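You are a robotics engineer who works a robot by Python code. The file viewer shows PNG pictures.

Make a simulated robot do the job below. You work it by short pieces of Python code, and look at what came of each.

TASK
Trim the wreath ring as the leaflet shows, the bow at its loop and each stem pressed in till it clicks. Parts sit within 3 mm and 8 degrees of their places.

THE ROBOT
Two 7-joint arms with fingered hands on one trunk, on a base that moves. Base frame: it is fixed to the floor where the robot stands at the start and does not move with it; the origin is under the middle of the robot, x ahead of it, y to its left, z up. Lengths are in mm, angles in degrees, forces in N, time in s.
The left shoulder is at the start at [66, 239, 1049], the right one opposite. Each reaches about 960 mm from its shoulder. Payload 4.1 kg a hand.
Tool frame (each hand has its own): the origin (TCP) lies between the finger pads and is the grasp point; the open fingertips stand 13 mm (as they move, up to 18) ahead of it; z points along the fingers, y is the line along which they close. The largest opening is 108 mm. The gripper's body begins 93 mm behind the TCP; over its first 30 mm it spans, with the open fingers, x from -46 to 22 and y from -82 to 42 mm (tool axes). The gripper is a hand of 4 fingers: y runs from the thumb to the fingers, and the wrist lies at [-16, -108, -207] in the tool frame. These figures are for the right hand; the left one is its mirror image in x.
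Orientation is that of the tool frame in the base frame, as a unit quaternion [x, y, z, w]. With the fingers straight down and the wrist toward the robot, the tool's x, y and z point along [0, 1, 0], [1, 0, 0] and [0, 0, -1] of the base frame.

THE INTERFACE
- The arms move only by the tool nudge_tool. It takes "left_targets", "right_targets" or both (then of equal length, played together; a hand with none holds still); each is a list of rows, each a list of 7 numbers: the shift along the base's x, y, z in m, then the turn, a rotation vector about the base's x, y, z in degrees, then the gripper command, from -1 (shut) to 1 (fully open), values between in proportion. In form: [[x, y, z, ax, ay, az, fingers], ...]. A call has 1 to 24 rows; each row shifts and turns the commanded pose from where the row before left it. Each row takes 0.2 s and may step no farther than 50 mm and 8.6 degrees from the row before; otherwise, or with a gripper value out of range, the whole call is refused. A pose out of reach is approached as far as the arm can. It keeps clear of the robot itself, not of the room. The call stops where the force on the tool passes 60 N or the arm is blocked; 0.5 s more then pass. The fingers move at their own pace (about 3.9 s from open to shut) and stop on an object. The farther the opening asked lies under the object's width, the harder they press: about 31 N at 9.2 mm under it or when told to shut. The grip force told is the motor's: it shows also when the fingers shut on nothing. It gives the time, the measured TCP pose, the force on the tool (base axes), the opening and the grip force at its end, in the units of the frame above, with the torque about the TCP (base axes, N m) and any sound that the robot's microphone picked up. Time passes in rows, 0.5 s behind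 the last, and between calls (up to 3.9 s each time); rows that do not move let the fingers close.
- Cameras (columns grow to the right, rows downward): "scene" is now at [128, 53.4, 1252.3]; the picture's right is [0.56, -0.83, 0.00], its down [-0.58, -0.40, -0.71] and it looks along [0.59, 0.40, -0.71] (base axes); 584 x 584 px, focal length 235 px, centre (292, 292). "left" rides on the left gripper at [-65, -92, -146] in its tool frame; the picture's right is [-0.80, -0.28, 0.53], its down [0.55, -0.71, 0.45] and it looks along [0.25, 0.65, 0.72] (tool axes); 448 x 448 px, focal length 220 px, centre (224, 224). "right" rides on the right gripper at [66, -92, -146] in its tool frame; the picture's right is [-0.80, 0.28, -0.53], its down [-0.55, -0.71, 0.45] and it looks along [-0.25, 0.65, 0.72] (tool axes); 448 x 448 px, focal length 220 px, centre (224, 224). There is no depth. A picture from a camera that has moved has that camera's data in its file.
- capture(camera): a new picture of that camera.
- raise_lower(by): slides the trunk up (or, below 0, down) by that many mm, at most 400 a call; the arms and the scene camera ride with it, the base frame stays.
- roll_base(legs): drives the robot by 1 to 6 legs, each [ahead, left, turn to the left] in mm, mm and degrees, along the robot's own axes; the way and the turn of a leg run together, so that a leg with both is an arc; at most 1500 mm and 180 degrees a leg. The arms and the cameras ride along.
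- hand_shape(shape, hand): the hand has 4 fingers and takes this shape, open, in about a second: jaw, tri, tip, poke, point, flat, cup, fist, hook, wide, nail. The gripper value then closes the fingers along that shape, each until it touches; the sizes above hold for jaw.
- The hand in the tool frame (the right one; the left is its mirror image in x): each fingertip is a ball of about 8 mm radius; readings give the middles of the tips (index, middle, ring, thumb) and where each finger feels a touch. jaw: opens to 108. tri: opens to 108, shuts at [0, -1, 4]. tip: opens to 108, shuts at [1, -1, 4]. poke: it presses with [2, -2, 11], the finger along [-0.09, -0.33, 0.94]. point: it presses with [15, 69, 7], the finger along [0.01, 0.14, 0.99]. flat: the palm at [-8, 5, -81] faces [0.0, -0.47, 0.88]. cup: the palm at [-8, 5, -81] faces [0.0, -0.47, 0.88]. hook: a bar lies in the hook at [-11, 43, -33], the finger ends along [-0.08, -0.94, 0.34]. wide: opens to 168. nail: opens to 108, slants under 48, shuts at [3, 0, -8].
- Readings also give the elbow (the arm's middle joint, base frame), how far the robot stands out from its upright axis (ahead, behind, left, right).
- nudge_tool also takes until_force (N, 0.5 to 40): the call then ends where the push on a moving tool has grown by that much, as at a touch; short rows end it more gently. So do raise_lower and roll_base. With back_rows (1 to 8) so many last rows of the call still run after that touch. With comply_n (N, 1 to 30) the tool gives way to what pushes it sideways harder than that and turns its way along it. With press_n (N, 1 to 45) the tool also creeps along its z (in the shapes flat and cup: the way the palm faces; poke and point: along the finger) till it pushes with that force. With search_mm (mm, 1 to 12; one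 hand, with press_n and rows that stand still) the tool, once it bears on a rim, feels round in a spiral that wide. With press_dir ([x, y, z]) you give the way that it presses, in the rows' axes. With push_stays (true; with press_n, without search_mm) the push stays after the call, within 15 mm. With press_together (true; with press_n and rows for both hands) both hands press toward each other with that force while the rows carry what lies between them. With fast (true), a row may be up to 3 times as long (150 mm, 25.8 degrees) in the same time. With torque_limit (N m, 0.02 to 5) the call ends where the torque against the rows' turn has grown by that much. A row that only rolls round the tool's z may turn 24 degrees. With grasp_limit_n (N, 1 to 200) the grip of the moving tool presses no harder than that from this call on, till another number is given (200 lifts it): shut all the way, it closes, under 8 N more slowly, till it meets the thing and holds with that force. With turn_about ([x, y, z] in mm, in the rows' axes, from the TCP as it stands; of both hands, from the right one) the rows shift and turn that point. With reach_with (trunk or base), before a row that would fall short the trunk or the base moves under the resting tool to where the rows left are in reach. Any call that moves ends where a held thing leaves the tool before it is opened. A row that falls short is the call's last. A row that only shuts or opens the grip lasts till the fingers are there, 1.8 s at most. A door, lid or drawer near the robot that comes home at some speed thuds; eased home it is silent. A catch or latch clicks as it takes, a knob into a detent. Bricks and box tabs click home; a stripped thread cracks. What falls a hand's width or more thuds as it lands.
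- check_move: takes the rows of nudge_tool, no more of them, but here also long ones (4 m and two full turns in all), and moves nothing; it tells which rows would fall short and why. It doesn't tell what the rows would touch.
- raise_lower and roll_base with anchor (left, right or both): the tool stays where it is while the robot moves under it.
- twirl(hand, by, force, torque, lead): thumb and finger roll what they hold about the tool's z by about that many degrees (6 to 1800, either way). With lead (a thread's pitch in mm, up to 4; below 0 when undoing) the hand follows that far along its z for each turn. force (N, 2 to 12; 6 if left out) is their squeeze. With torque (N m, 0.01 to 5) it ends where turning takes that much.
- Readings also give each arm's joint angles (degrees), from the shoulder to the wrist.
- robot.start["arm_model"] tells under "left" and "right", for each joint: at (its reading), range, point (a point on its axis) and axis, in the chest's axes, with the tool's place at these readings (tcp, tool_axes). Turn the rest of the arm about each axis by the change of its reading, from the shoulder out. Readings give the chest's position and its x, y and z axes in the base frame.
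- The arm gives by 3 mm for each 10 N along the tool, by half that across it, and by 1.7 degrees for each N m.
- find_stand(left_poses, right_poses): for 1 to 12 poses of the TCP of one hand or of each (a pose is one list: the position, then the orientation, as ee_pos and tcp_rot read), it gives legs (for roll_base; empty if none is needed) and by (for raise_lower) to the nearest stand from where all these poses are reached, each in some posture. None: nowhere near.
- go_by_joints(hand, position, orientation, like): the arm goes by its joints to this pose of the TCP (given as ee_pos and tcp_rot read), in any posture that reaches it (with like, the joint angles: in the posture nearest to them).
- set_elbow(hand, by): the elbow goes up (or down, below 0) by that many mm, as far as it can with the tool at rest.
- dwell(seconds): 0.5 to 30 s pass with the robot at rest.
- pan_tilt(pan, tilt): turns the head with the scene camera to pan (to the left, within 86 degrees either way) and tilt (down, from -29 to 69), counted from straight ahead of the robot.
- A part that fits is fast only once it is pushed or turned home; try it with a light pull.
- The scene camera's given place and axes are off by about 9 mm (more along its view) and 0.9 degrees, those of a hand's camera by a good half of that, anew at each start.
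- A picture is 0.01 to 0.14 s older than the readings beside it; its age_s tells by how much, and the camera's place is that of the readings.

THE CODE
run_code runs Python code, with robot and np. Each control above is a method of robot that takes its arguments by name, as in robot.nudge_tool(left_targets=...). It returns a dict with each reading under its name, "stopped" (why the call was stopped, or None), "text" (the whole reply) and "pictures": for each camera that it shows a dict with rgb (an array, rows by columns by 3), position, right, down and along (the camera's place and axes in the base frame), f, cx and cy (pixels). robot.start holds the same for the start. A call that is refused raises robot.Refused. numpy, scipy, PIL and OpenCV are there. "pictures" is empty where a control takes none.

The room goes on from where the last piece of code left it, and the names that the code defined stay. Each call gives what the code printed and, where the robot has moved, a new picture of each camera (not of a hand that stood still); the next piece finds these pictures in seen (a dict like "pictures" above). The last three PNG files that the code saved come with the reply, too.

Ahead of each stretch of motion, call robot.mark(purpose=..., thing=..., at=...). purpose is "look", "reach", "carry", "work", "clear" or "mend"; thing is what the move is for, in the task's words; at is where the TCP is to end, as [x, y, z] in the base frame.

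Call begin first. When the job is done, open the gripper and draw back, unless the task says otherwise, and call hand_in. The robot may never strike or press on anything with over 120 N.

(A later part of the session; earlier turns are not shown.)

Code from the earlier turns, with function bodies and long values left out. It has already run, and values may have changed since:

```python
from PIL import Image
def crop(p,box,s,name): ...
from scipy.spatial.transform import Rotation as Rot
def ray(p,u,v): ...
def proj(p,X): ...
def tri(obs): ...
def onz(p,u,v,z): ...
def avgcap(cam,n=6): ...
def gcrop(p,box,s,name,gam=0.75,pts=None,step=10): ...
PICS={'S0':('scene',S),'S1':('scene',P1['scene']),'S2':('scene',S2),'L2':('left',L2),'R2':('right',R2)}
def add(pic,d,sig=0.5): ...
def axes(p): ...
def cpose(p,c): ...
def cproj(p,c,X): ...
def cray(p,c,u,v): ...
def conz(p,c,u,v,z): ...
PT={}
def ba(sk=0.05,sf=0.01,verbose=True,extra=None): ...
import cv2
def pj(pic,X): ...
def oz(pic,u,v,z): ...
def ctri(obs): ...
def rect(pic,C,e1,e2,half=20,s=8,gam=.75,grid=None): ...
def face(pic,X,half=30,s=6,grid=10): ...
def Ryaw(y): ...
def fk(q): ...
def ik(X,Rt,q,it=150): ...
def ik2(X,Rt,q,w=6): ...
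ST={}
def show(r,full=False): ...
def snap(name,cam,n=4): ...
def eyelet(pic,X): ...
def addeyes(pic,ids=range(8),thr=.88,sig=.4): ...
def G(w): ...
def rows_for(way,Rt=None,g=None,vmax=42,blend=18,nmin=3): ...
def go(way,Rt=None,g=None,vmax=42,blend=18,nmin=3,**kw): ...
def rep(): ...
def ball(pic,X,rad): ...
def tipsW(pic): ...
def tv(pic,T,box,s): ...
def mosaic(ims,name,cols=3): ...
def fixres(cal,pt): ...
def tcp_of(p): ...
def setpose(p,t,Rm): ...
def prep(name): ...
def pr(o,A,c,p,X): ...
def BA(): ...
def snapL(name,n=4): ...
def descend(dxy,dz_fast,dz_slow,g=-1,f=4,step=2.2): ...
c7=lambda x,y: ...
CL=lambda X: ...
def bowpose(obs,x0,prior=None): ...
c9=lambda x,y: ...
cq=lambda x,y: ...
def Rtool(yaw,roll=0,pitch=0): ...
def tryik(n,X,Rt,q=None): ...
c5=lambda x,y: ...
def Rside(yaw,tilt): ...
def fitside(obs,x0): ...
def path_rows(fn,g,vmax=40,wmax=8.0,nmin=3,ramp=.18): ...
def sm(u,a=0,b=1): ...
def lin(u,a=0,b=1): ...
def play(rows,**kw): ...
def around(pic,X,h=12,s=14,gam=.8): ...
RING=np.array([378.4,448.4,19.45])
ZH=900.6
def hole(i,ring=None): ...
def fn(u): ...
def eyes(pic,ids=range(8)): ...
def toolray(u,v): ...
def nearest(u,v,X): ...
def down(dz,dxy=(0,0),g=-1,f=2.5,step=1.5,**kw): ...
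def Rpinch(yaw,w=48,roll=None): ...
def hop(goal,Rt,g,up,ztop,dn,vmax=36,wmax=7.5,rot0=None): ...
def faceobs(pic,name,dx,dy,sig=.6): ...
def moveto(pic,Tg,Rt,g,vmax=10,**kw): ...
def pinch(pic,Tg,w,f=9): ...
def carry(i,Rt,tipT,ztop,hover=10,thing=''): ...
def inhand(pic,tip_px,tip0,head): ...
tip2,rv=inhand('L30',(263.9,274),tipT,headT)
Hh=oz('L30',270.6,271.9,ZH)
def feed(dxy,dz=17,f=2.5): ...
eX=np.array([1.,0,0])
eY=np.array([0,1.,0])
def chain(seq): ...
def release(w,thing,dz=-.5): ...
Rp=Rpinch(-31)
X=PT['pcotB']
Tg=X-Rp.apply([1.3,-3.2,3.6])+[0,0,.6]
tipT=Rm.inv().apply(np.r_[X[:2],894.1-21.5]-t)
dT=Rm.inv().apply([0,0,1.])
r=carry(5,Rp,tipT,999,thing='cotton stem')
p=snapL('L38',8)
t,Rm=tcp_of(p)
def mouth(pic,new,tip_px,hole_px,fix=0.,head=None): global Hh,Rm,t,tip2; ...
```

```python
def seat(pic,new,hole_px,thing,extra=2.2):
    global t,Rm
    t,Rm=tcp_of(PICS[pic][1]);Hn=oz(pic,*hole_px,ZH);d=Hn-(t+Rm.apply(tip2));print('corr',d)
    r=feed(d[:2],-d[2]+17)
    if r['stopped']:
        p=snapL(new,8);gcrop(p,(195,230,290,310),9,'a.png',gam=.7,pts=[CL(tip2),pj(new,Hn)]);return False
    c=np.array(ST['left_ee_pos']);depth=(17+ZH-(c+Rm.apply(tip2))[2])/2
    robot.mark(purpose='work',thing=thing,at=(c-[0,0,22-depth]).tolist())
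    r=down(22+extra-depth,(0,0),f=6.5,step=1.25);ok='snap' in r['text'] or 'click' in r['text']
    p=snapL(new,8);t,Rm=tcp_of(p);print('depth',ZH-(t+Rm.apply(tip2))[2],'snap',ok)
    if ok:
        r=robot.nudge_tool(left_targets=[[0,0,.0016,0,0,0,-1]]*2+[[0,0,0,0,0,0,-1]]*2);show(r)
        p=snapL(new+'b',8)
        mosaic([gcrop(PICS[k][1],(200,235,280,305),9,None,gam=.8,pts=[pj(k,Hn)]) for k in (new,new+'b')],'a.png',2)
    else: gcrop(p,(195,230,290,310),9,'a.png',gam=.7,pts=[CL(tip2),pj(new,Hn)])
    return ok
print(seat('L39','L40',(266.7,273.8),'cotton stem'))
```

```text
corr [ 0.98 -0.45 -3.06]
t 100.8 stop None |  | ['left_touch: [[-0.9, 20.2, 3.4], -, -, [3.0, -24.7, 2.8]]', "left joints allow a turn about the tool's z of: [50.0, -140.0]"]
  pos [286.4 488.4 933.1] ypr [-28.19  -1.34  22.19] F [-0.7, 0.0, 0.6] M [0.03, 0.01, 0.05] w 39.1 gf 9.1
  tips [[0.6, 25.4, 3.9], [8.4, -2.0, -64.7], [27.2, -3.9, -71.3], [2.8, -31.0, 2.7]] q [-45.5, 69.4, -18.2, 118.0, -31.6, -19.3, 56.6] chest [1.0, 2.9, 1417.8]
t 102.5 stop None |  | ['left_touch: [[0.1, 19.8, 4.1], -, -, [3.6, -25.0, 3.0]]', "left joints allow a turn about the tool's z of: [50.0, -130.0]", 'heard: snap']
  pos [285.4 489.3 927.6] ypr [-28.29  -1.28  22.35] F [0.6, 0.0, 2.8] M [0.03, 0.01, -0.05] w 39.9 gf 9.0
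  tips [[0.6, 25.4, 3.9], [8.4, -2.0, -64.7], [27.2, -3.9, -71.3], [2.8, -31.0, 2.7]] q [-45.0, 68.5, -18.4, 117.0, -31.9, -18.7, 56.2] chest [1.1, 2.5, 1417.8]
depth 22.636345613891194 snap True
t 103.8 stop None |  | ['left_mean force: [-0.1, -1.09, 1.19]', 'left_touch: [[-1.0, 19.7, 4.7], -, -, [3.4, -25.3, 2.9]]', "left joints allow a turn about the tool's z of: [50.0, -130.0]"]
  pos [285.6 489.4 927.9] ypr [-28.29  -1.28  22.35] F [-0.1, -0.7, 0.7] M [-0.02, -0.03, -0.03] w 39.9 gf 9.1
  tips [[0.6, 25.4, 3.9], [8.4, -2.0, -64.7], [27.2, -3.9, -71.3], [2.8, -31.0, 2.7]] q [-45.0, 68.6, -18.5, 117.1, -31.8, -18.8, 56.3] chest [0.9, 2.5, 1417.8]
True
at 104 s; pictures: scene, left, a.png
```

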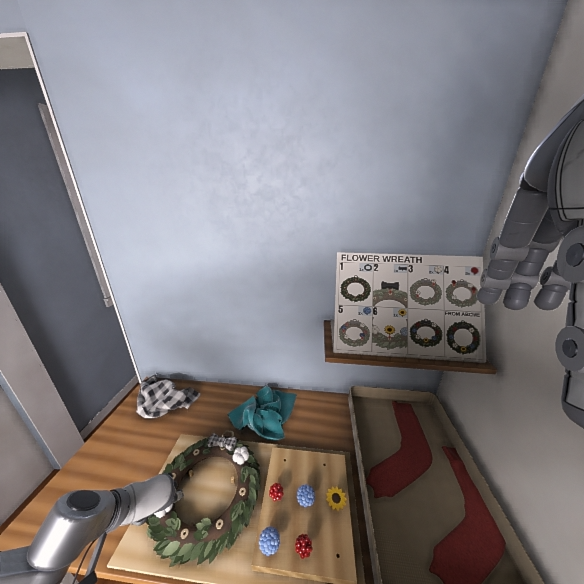

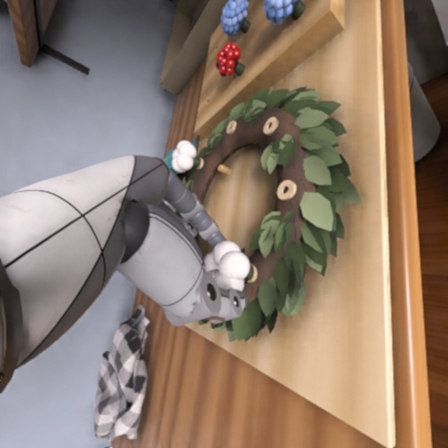

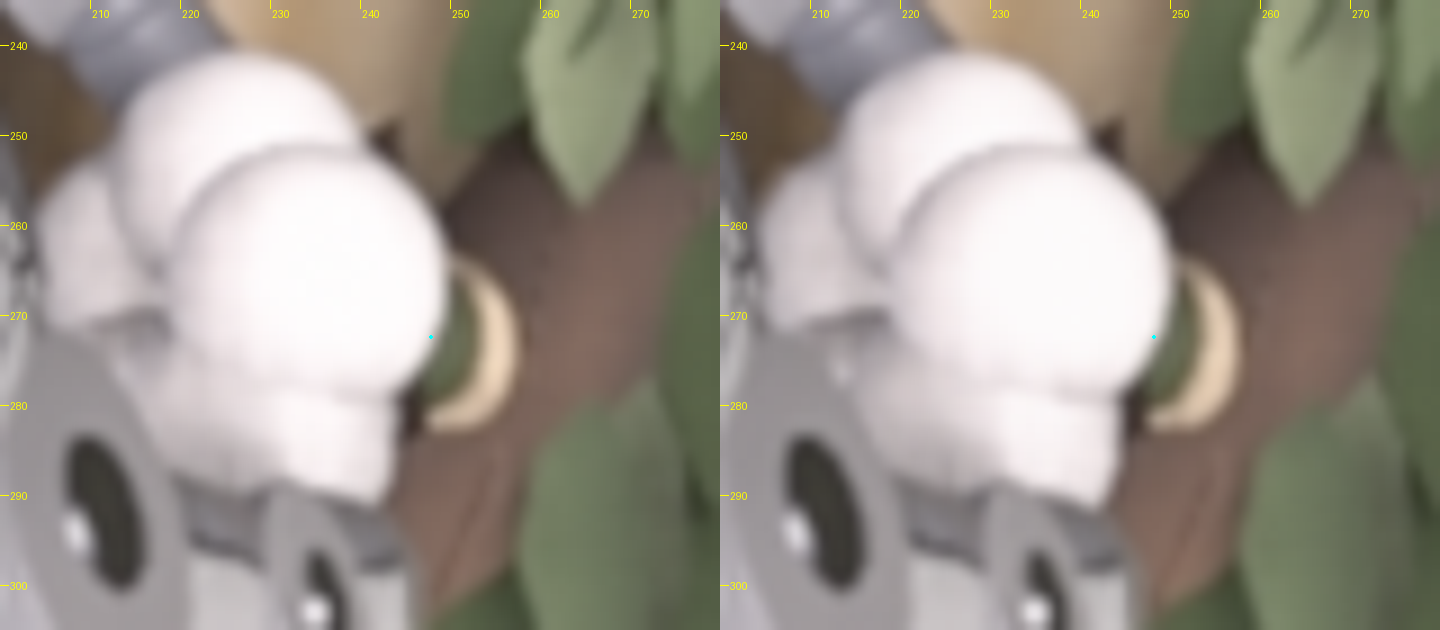

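```python
r=robot.nudge_tool(left_targets=[[0,0,.0014,0,0,0,-1]]*2+[[0,0,0,0,0,0,-1]]*2);show(r)
p=snapL('L41',8);print(tcp_of(p)[0])
im1=gcrop(p,(200,235,280,305),9,None,gam=.8)
mf=r['left_mean force'][2]
if mf<-.6:
    r=release(60,'cotton stem',-1.5)
    assert r['left_grip_width']>54
    Rp=Rpinch(-31);X=PT['pberA'];Tg=X-Rp.apply([1.0,-2.2,3.6])+[0,0,.3]
    robot.mark(purpose='reach',thing='berry stem',at=Tg.tolist())
    r=play(hop(Tg+[0,0,28],Rp,lambda s:G(60) if s<50 else G(54),28,972,8))
    p=snapL('L42',8);t,Rm=tcp_of(p);print(t,Tg);snap('S42','scene',8);prep('S42');eyes('S42');eyes('L42')
    mosaic([im1,Image.fromarray(face('L42',X,40,8))],'a.png',2)
else: im1.save('a.png')
```

```text
t 105.1 stop None |  | ['left_mean force: [0.36, 0.0, -2.05]', 'left_touch: [[-0.6, 20.1, 4.0], -, -, [3.2, -24.7, 3.4]]', "left joints allow a turn about the tool's z of: [50.0, -140.0]"]
  pos [285.2 490.8 929.6] ypr [-28.29  -1.28  22.35] F [-0.2, 0.0, -1.7] M [0.01, 0.0, -0.01] w 39.9 gf 8.7
  tips [[0.6, 25.4, 3.9], [8.4, -2.0, -64.7], [27.2, -3.9, -71.3], [3.0, -32.6, 3.6]] q [-45.5, 68.9, -18.1, 117.4, -31.7, -18.8, 56.3] chest [1.2, 3.0, 1417.8]
[285.62 490.88 930.3 ]
t 107.0 stop None |  | ["left joints allow a turn about the tool's z of: [50.0, -140.0]"]
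  pos [285.7 490.9 931.5] ypr [-28.29  -1.28  22.35] F [-0.4, 0.0, -0.2] M [-0.03, -0.03, 0.0] w 62.8 gf 0.1
  tips [[-0.2, 36.6, 4.0], [8.5, -4.0, -50.3], [27.0, -6.8, -60.5], [4.3, -37.8, 4.1]] q [-45.3, 68.8, -18.2, 117.4, -31.7, -18.8, 56.3] chest [1.0, 2.8, 1417.8]
t 110.5 stop None |  | ["left joints allow a turn about the tool's z of: [280.0, -130.0]"]
  pos [453.6 258.1 948.7] ypr [-28.45  -1.05  21.79] F [-0.2, 0.2, 0.5] M [0.01, 0.01, 0.01] w 54.3 gf 0.0
  tips [[-0.2, 33.1, 4.4], [8.5, -4.0, -50.3], [27.0, -8.2, -59.3], [3.1, -35.2, 2.9]] q [4.2, 51.5, -54.5, 127.7, -9.8, -66.2, 38.3] chest [4.0, 1.0, 1418.0]
[453.57 258.5  949.31] [452.83 260.78 921.94]
S42 H 6 0.96 [-1.   1.9] [171.28 476.65]
S42 H 7 0.85 [-1.5  0.8] [195.51 452.64]
L42 H 2 0.91 [-0.3  0.2] [254.66 387.59]
at 110 s; pictures: scene, left, a.png
```

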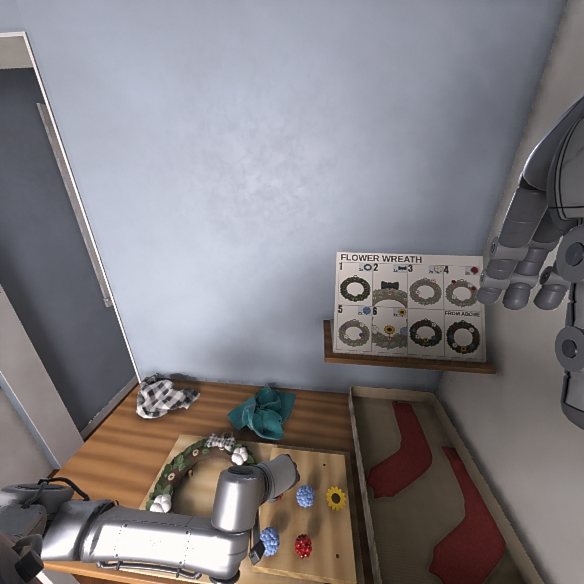

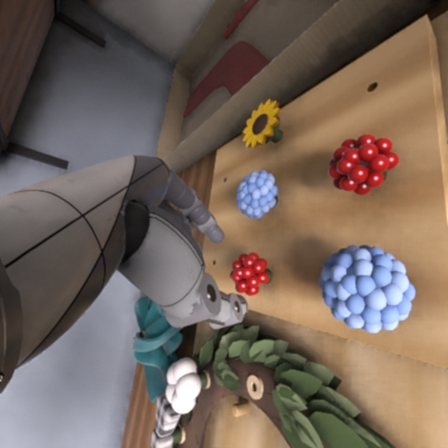

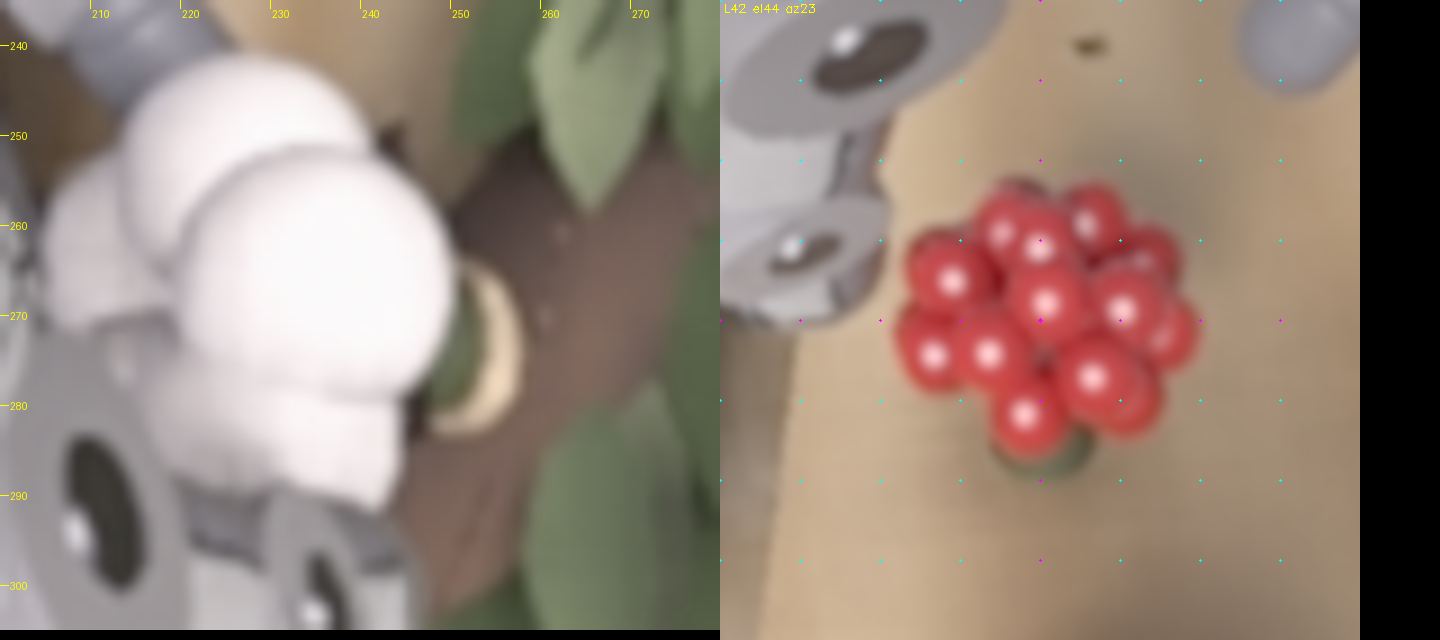

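```python
X=X+[.6,0,0];Tg=X-Rp.apply([1.0,-2.2,3.6])+[0,0,.0]
r=moveto('L42',Tg,Rp,G(54))
p=snapL('L43',8);t,Rm=tcp_of(p);print(t,Tg,p['tcam'])
def graspview(pic,X):
    b=rect(pic,np.r_[X[:2],894.1],-eY,-eX,20,16,.6,5);cv2.circle(b,(320,320),int(6.7*16),(255,255,0),1)
    Image.fromarray(np.hstack([face(pic,X,40,8),b])).save('a.png')
graspview('L43',X)
```

```text
t 111.7 stop None |  | ["left joints allow a turn about the tool's z of: [280.0, -130.0]"]
  pos [452.5 262.8 922.7] ypr [-28.04  -1.07  21.69] F [-0.1, 0.1, 0.2] M [-0.01, -0.01, 0.0] w 54.3 gf 0.1
  tips [[-0.2, 33.1, 4.4], [8.5, -4.0, -50.3], [27.0, -8.2, -59.3], [3.1, -35.2, 2.9]] q [3.2, 50.3, -55.1, 123.1, -12.1, -62.6, 39.8] chest [3.4, 0.9, 1418.8]
[452.53 262.99 922.29] [453.43 260.78 921.64] [452.56 263.18 921.88]
at 112 s; pictures: scene, left, a.png
```

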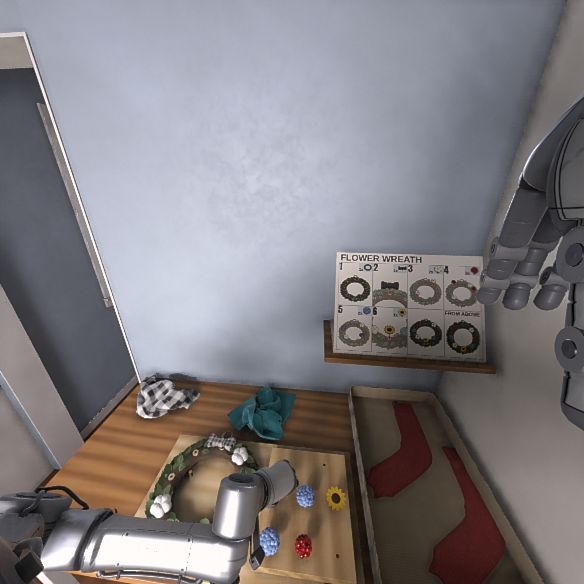

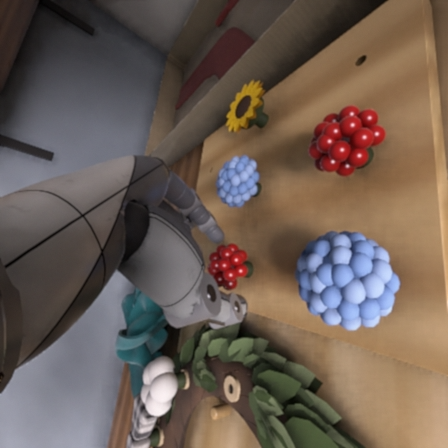

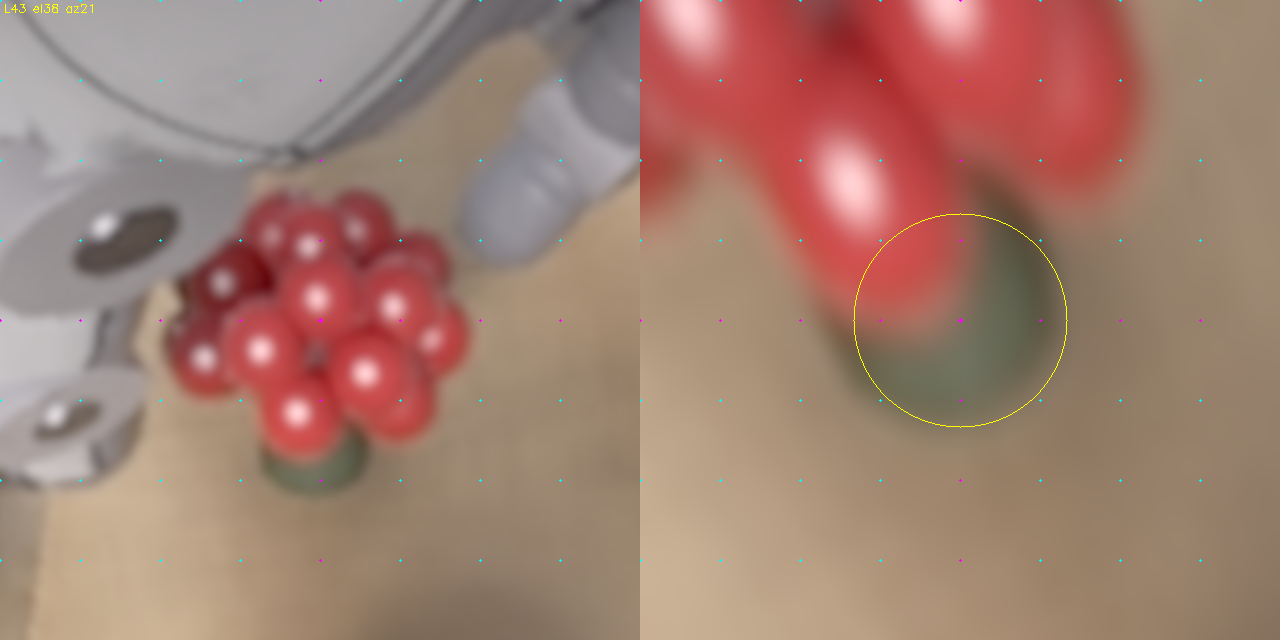

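```python
X=X+[-.1,.8,0];Tg=X-Rp.apply([1.0,-2.2,3.6])+[0,0,-.3]
r=pinch('L43',Tg,52)
p=snapL('L44',8);t,Rm=tcp_of(p);print(t,Tg)
graspview('L44',X)
```

```text
t 114.0 stop None |  | ['left_mean force: [0.01, -0.09, 0.28]', 'left_touch: [[-1.1, 18.6, 4.1], -, -, [2.2, -21.1, 3.3]]', "left joints allow a turn about the tool's z of: [280.0, -130.0]"]
  pos [453.4 260.8 920.9] ypr [-27.94  -1.09  21.68] F [-0.8, -0.8, -0.1] M [-0.01, 0.01, -0.01] w 35.8 gf 9.2
  tips [[-1.0, 22.8, 4.3], [8.8, -3.4, -61.6], [26.9, -5.9, -69.5], [2.2, -26.8, 4.0]] q [3.2, 50.0, -55.2, 122.8, -12.2, -62.6, 39.8] chest [3.4, 0.9, 1418.7]
[453.23 261.   921.09] [453.33 261.58 921.34]
at 114 s; pictures: scene, left, a.png
```

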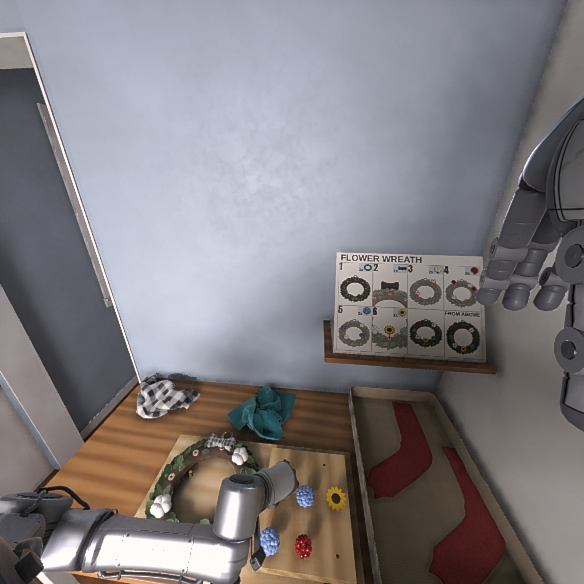

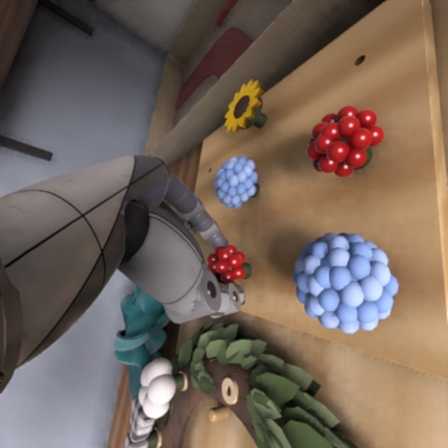

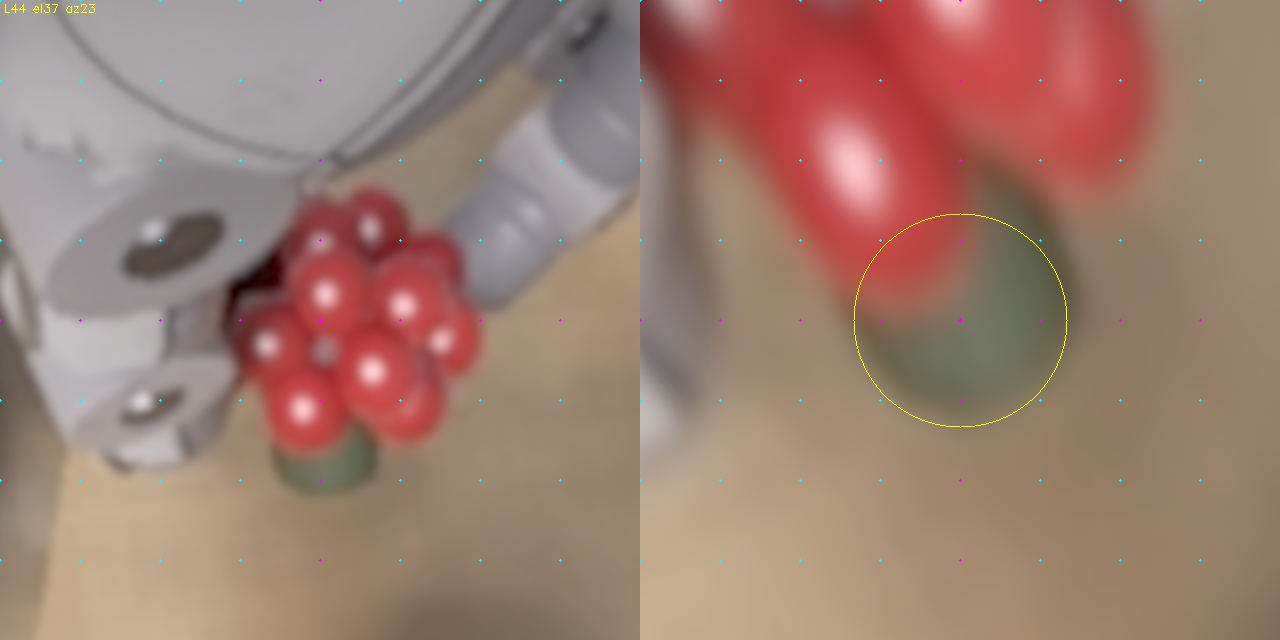

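```python
X=X+[.9,-.5,0]
def lift_carry(i,Rt,ztop,thing,a,b):
    global tipT,dT,t,Rm,HL
    t,Rm=tcp_of(PICS[a][1])
    tipT=Rm.inv().apply(np.r_[X[:2],894.1-21.5]-t);dT=Rm.inv().apply([0,0,1.]);HL=X[2]-894.1+21.5
    r=carry(i,Rt,tipT,ztop,thing=thing)
    p=snapL(b,8);t,Rm=tcp_of(p);print(t,'tip-hole',t+Rm.apply(tipT)-hole(i))
    eyes(b);print('tip px',CL(tipT),'head px',CL(tipT+HL*dT),'hole px',pj(b,hole(i)))
    mosaic([gcrop(PICS[k][1],(200,235,285,305),9,None,gam=.7,pts=[CL(tipT),CL(tipT+21.5*dT),CL(tipT+HL*dT),pj(b,hole(i))]) for k in (a,b)],'a.png',2)
lift_carry(2,Rp,975,'berry stem','L44','L45')
```

```text
t 116.4 stop None |  | ['left_touch: [[-1.7, 18.3, 4.1], -, -, [1.7, -20.5, 3.2]]', "left joints allow a turn about the tool's z of: [280.0, -150.0]"]
  pos [416.6 348.3 958.9] ypr [-28.02  -1.25  22.  ] F [0.1, -0.4, -0.2] M [-0.02, 0.0, -0.01] w 35.1 gf 9.3
  tips [[-1.0, 22.8, 4.3], [8.7, -2.3, -63.5], [27.5, -4.5, -70.5], [2.2, -26.8, 4.0]] q [-7.0, 65.2, -47.0, 129.9, -10.8, -53.3, 43.1] chest [3.3, 2.6, 1419.3]
[415.41 347.89 959.31] tip-hole [ 1.56  1.03 10.23]
L45 H 2 0.94 [-1.9  1.5] [272.34 276.47]
L45 H 3 0.96 [-0.8  1.5] [347.43 338.98]
L45 H 7 0.76 [-2.1  0.1] [201.11 425.06]
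tip px [263.   273.28] head px [225.44 267.78] hole px [271.62 274.15]
at 116 s; pictures: scene, left, a.png
```

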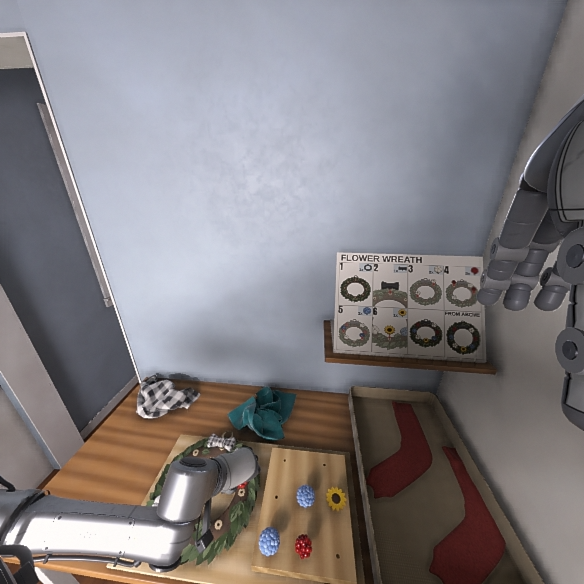

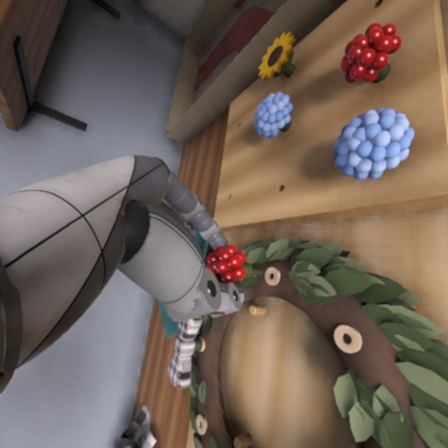

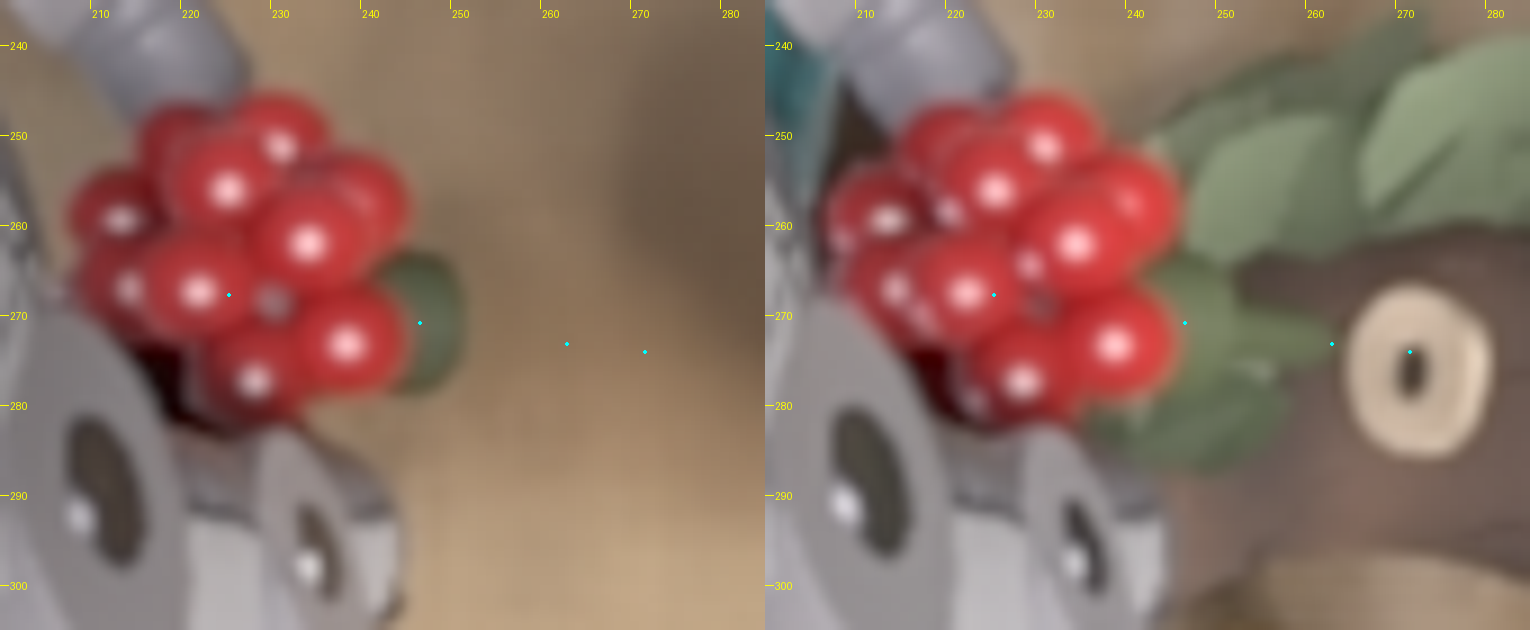

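```python
RING[:2]+=[-1.1,1.0]
mouth('L45','L46',(263.3,273.1),(271.9,276.3),head=tipT+HL*dT)
```

```text
tip [-15.68  -2.33  45.9 ] shift(world) [-0.26 -0.33 -0.  ] tilt fix [ 0.25 -0.    0.  ]
hole [413.   351.71 900.6 ]
t 117.6 stop None |  | ['left_touch: [[-1.5, 18.2, 3.9], -, -, [2.2, -21.3, 3.5]]', "left joints allow a turn about the tool's z of: [280.0, -150.0]"]
  pos [413.1 347.9 951. ] ypr [-28.02  -1.25  22.  ] F [-0.6, -0.5, -0.3] M [-0.02, 0.01, 0.01] w 35.1 gf 9.0
  tips [[-1.0, 22.8, 4.3], [8.7, -2.3, -63.5], [27.5, -4.5, -70.5], [2.2, -26.8, 4.0]] q [-7.8, 64.6, -47.0, 128.8, -11.8, -52.3, 43.2] chest [3.4, 2.4, 1419.3]
[412.97 348.83 950.89] tip-hole [0.15 0.09 1.82] px [263.3 273.1] [264.74 273.28]
L46 H 2 0.82 [-1.3 -0.3] [265.82 272.95]
L46 H 3 0.95 [0.5 0.1] [338.6  335.13]
at 118 s; pictures: scene, left, a.png
```

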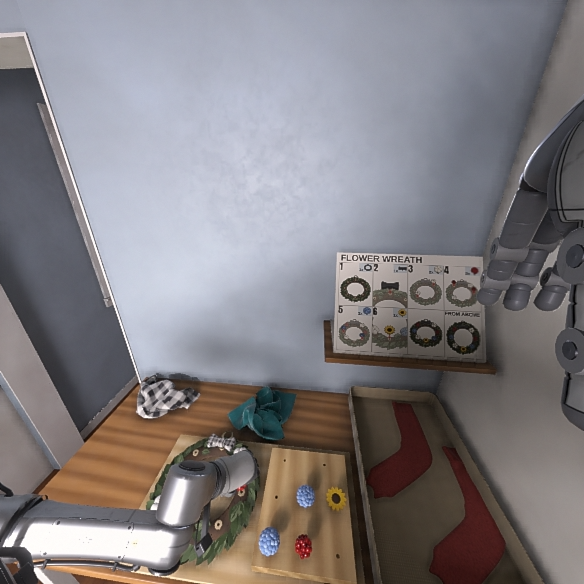

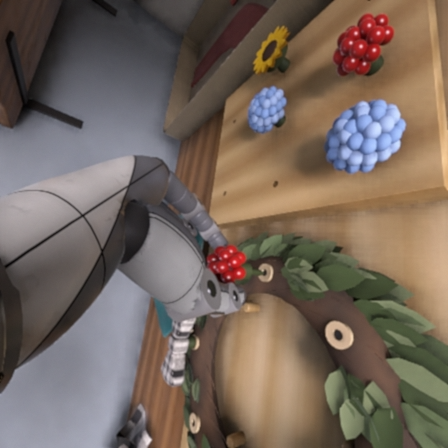

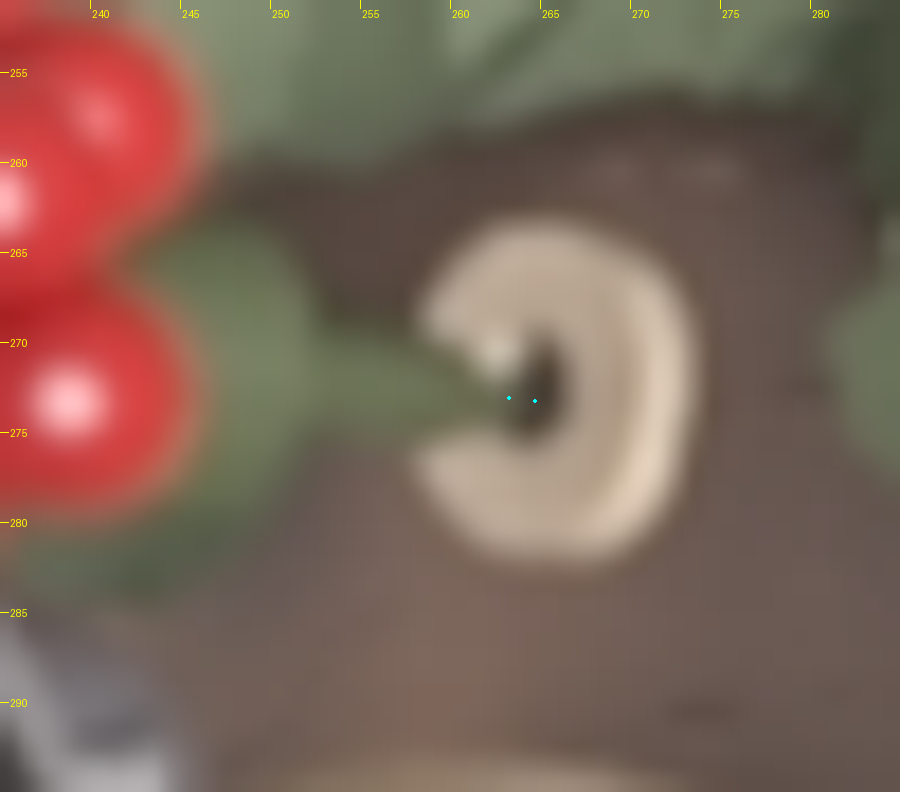

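```python
def seat(pic,new,hole_px,thing,extra=2.0):
    global t,Rm,r
    t,Rm=tcp_of(PICS[pic][1]);Hn=oz(pic,*hole_px,ZH);d=Hn-(t+Rm.apply(tip2));print('corr',d)
    r=feed(d[:2],-d[2]+17)
    if r['stopped']:
        p=snapL(new,8);gcrop(p,(195,230,290,310),9,'a.png',gam=.7,pts=[CL(tip2),pj(new,Hn)]);return False
    c=np.array(ST['left_ee_pos']);depth=(17+ZH-(c+Rm.apply(tip2))[2])/2
    robot.mark(purpose='work',thing=thing,at=(c-[0,0,22-depth]).tolist())
    r=down(22+extra-depth,(0,0),f=6.5,step=1.25);ok='snap' in r['text'] or 'click' in r['text']
    p=snapL(new,8);t,Rm=tcp_of(p);print('depth',ZH-(t+Rm.apply(tip2))[2],'snap',ok)
    if ok:
        up=3 if r['stopped'] else 4.8
        r=robot.nudge_tool(left_targets=[[0,0,up/3000,0,0,0,-1]]*3+[[0,0,0,0,0,0,-1]]*2);show(r)
        p=snapL(new+'b',8)
        mosaic([gcrop(PICS[k][1],(200,235,280,305),9,None,gam=.8,pts=[pj(k,Hn)]) for k in (new,new+'b')],'a.png',2)
    else: gcrop(p,(195,230,290,310),9,'a.png',gam=.7,pts=[CL(tip2),pj(new,Hn)])
    return ok
print(seat('L46','L47',(264.6,272.6),'berry stem'))
```

```text
corr [ 0.33 -0.56 -1.82]
t 120.0 stop None |  | ['left_touch: [[-1.7, 18.2, 4.0], -, -, [1.7, -20.9, 3.4]]', "left joints allow a turn about the tool's z of: [280.0, -150.0]"]
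  pos [413.6 347.6 931.8] ypr [-28.02  -1.25  22.  ] F [-1.2, 0.0, 1.1] M [-0.01, -0.01, -0.01] w 35.2 gf 9.2
  tips [[-1.0, 22.8, 4.3], [8.7, -2.3, -63.5], [27.5, -4.5, -70.5], [2.2, -26.8, 4.0]] q [-8.2, 62.4, -47.4, 125.7, -13.6, -50.6, 43.1] chest [3.5, 2.4, 1419.3]
t 121.7 stop None |  | ['left_touch: [[0.3, 19.2, 3.7], -, -, [1.3, -20.1, 2.7]]', "left joints allow a turn about the tool's z of: [280.0, -150.0]", 'heard: snap']
  pos [411.5 346.9 926.2] ypr [-28.04  -1.37  22.19] F [1.1, 2.3, 4.7] M [0.0, 0.0, 0.04] w 34.4 gf 8.7
  tips [[-0.6, 24.1, 4.1], [8.7, -2.3, -63.5], [27.5, -4.5, -70.5], [1.4, -25.7, 3.8]] q [-8.4, 61.6, -47.5, 124.8, -14.3, -50.1, 43.0] chest [3.4, 2.5, 1419.3]
depth 22.81950004066107 snap True
t 123.1 stop None |  | ['left_mean force: [0.09, 0.19, -2.07]', 'left_touch: [[0.2, 18.6, 3.5], -, -, [3.2, -21.1, 2.3]]', "left joints allow a turn about the tool's z of: [280.0, -150.0]"]
  pos [413.8 345.5 930. ] ypr [-27.95  -1.43  22.02] F [0.7, 0.3, -2.1] M [-0.04, -0.03, 0.01] w 34.9 gf 8.4
  tips [[0.3, 22.9, 3.8], [8.7, -2.3, -63.5], [27.5, -4.5, -70.5], [2.2, -27.6, 3.1]] q [-8.2, 62.1, -47.3, 125.5, -13.6, -50.6, 42.9] chest [3.5, 2.6, 1419.3]
True
at 123 s; pictures: scene, left, a.png
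```

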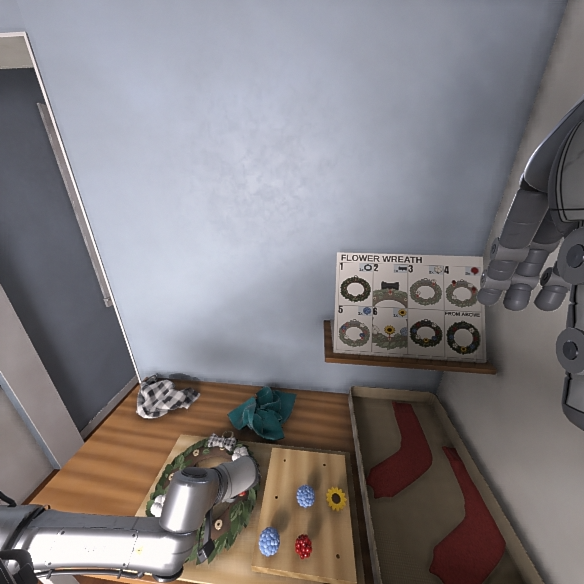

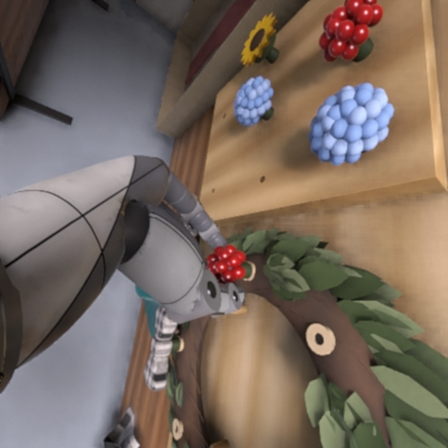

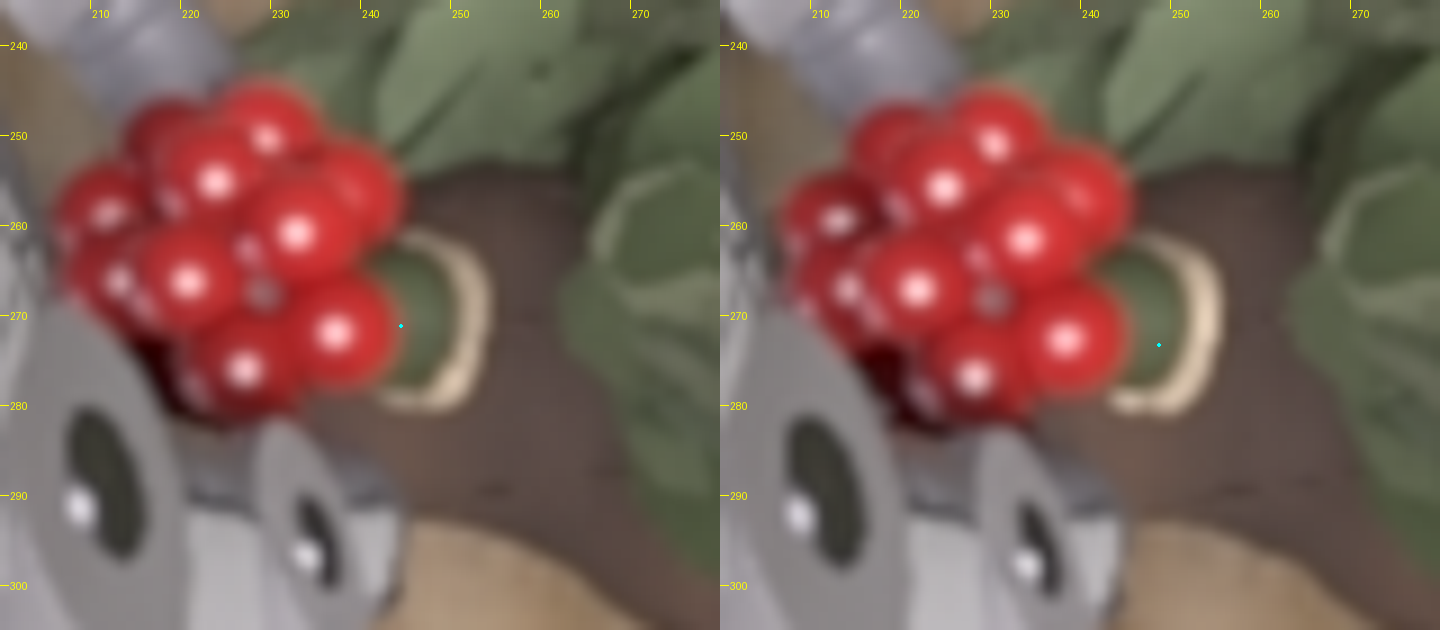

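```python
c=np.array(ST['left_ee_pos']);Rc=Rot.from_quat(ST['left_tcp_rot'])
Rp=Rpinch(-5);X=PT['pberB'].copy();X[2]=918.4;H=hole(7)
ck=chain([(c+[0,0,42],Rc),(X+[0,0,52],Rp),(X,Rp),(X+[0,0,78],Rp),(H+[0,0,96],Rpinch(20)),(H+[0,0,26],Rpinch(20))]);print(ck);assert ck.startswith('every')
r=release(54,'berry stem',-2)
assert r['left_grip_width']>48
Tg=X-Rp.apply([.7,-1.8,3.8])
robot.mark(purpose='reach',thing='berry stem',at=Tg.tolist())
r=play(hop(Tg,Rp,G(54),28,970,30))
p=snapL('L48',8);t,Rm=tcp_of(p);print(t,Tg);snap('S48','scene',8);prep('S48');eyes('S48');eyes('L48')
graspview('L48',X)
```

```text
every row is in reach
t 124.9 stop None |  | ["left joints allow a turn about the tool's z of: [280.0, -150.0]"]
  pos [412.6 347.1 929.5] ypr [-27.92  -1.27  21.99] F [0.0, 0.4, -0.6] M [0.03, 0.01, -0.01] w 55.0 gf 0.1
  tips [[-0.6, 33.9, 4.0], [9.3, -3.2, -50.3], [27.9, -7.8, -60.0], [2.9, -35.6, 3.2]] q [-8.2, 61.9, -47.4, 125.1, -13.6, -50.3, 42.9] chest [3.4, 2.4, 1419.3]
t 128.6 stop None |  | ["left joints allow a turn about the tool's z of: [320.0, -70.0]"]
  pos [397.6 151.7 919.3] ypr [-2.76 -1.03 22.14] F [-0.2, 0.4, -0.8] M [0.02, 0.0, 0.01] w 54.9 gf 0.0
  tips [[-0.6, 33.9, 4.0], [9.3, -3.2, -50.3], [27.9, -7.8, -60.0], [2.9, -35.6, 3.2]] q [2.5, 24.4, -62.4, 118.7, -30.2, -95.6, 51.5] chest [3.3, 0.7, 1418.0]
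[398.45 152.14 919.8 ] [398.05 152.51 921.7 ]
S48 H 3 0.94 [ 0.4 -0.3] [218.45 524.66]
S48 H 4 0.93 [ 0.2 -0.4] [183.34 534.27]
S48 H 6 0.94 [ 0.7 -0.2] [171.75 476.67]
S48 H 7 0.83 [ 0.5 -0.8] [195.88 452.53]
at 129 s; pictures: scene, left, a.png
```

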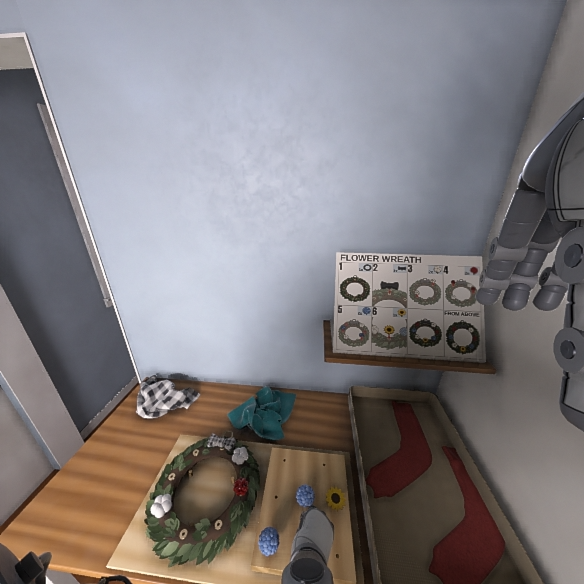

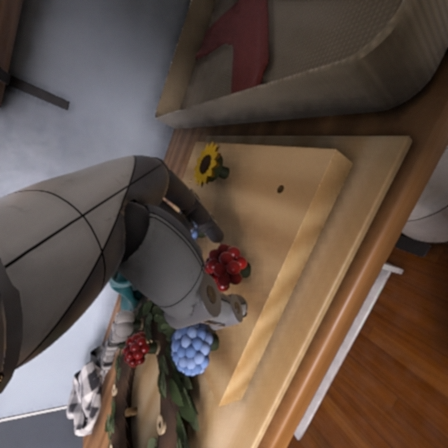

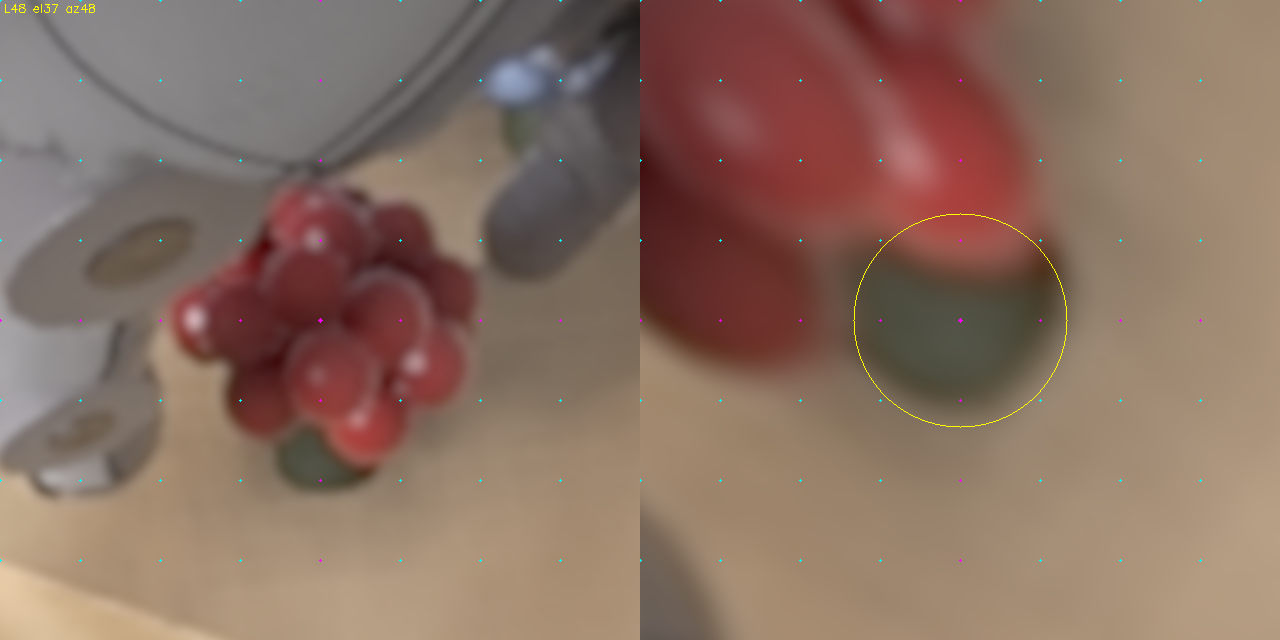

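```python
X=X+[1.1,.2,0];Tg=X-Rp.apply([.7,-1.8,3.8])+[0,0,-.3]
r=pinch('L48',Tg,52)
p=snapL('L49',8);t,Rm=tcp_of(p);print(t,Tg)
assert 30<r['left_grip_width']<42
RING[:2]+=[.3,-.3]
lift_carry(7,Rpinch(20),1003,'berry stem','L49','L50')
```

```text
t 130.9 stop None |  | ['left_mean force: [-0.19, 0.11, 0.15]', 'left_touch: [[-1.6, 16.9, 3.3], -, -, [0.9, -22.3, 2.8]]', "left joints allow a turn about the tool's z of: [320.0, -70.0]"]
  pos [398.4 154.  920.7] ypr [-2.76 -1.03 22.14] F [-0.1, 0.0, 0.0] M [0.0, 0.01, 0.01] w 33.1 gf 8.8
  tips [[-0.2, 22.1, 4.3], [9.0, -4.1, -60.1], [26.9, -7.0, -69.7], [2.4, -28.0, 3.3]] q [2.5, 24.6, -62.2, 119.0, -30.0, -95.6, 51.3] chest [3.3, 0.7, 1418.0]
[398.66 153.66 921.49] [399.15 152.71 921.4 ]
t 136.1 stop None |  | ['left_touch: [[-1.3, 16.9, 4.6], -, -, [1.3, -22.3, 3.5]]', "left joints allow a turn about the tool's z of: [260.0, -200.0]"]
  pos [425.3 542.5 960.9] ypr [22.86 -1.28 21.88] F [1.1, -0.1, -1.1] M [-0.01, -0.02, -0.01] w 33.3 gf 9.1
  tips [[0.3, 21.5, 5.0], [9.6, -3.2, -63.2], [27.1, -4.4, -70.9], [2.4, -28.0, 3.3]] q [-13.8, 43.3, -10.6, 116.8, -3.3, -76.7, 41.9] chest [2.6, 2.7, 1417.9]
[426.12 542.44 961.59] tip-hole [ 0.97 -1.43 12.1 ]
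L50 H 6 0.97 [ 1.2 -1. ] [280.9  367.83]
L50 H 7 0.90 [ 0.4 -1.4] [273.07 273.82]
tip px [264.62 271.97] head px [227.14 266.63] hole px [272.05 274.49]
at 136 s; pictures: scene, left, a.png
```

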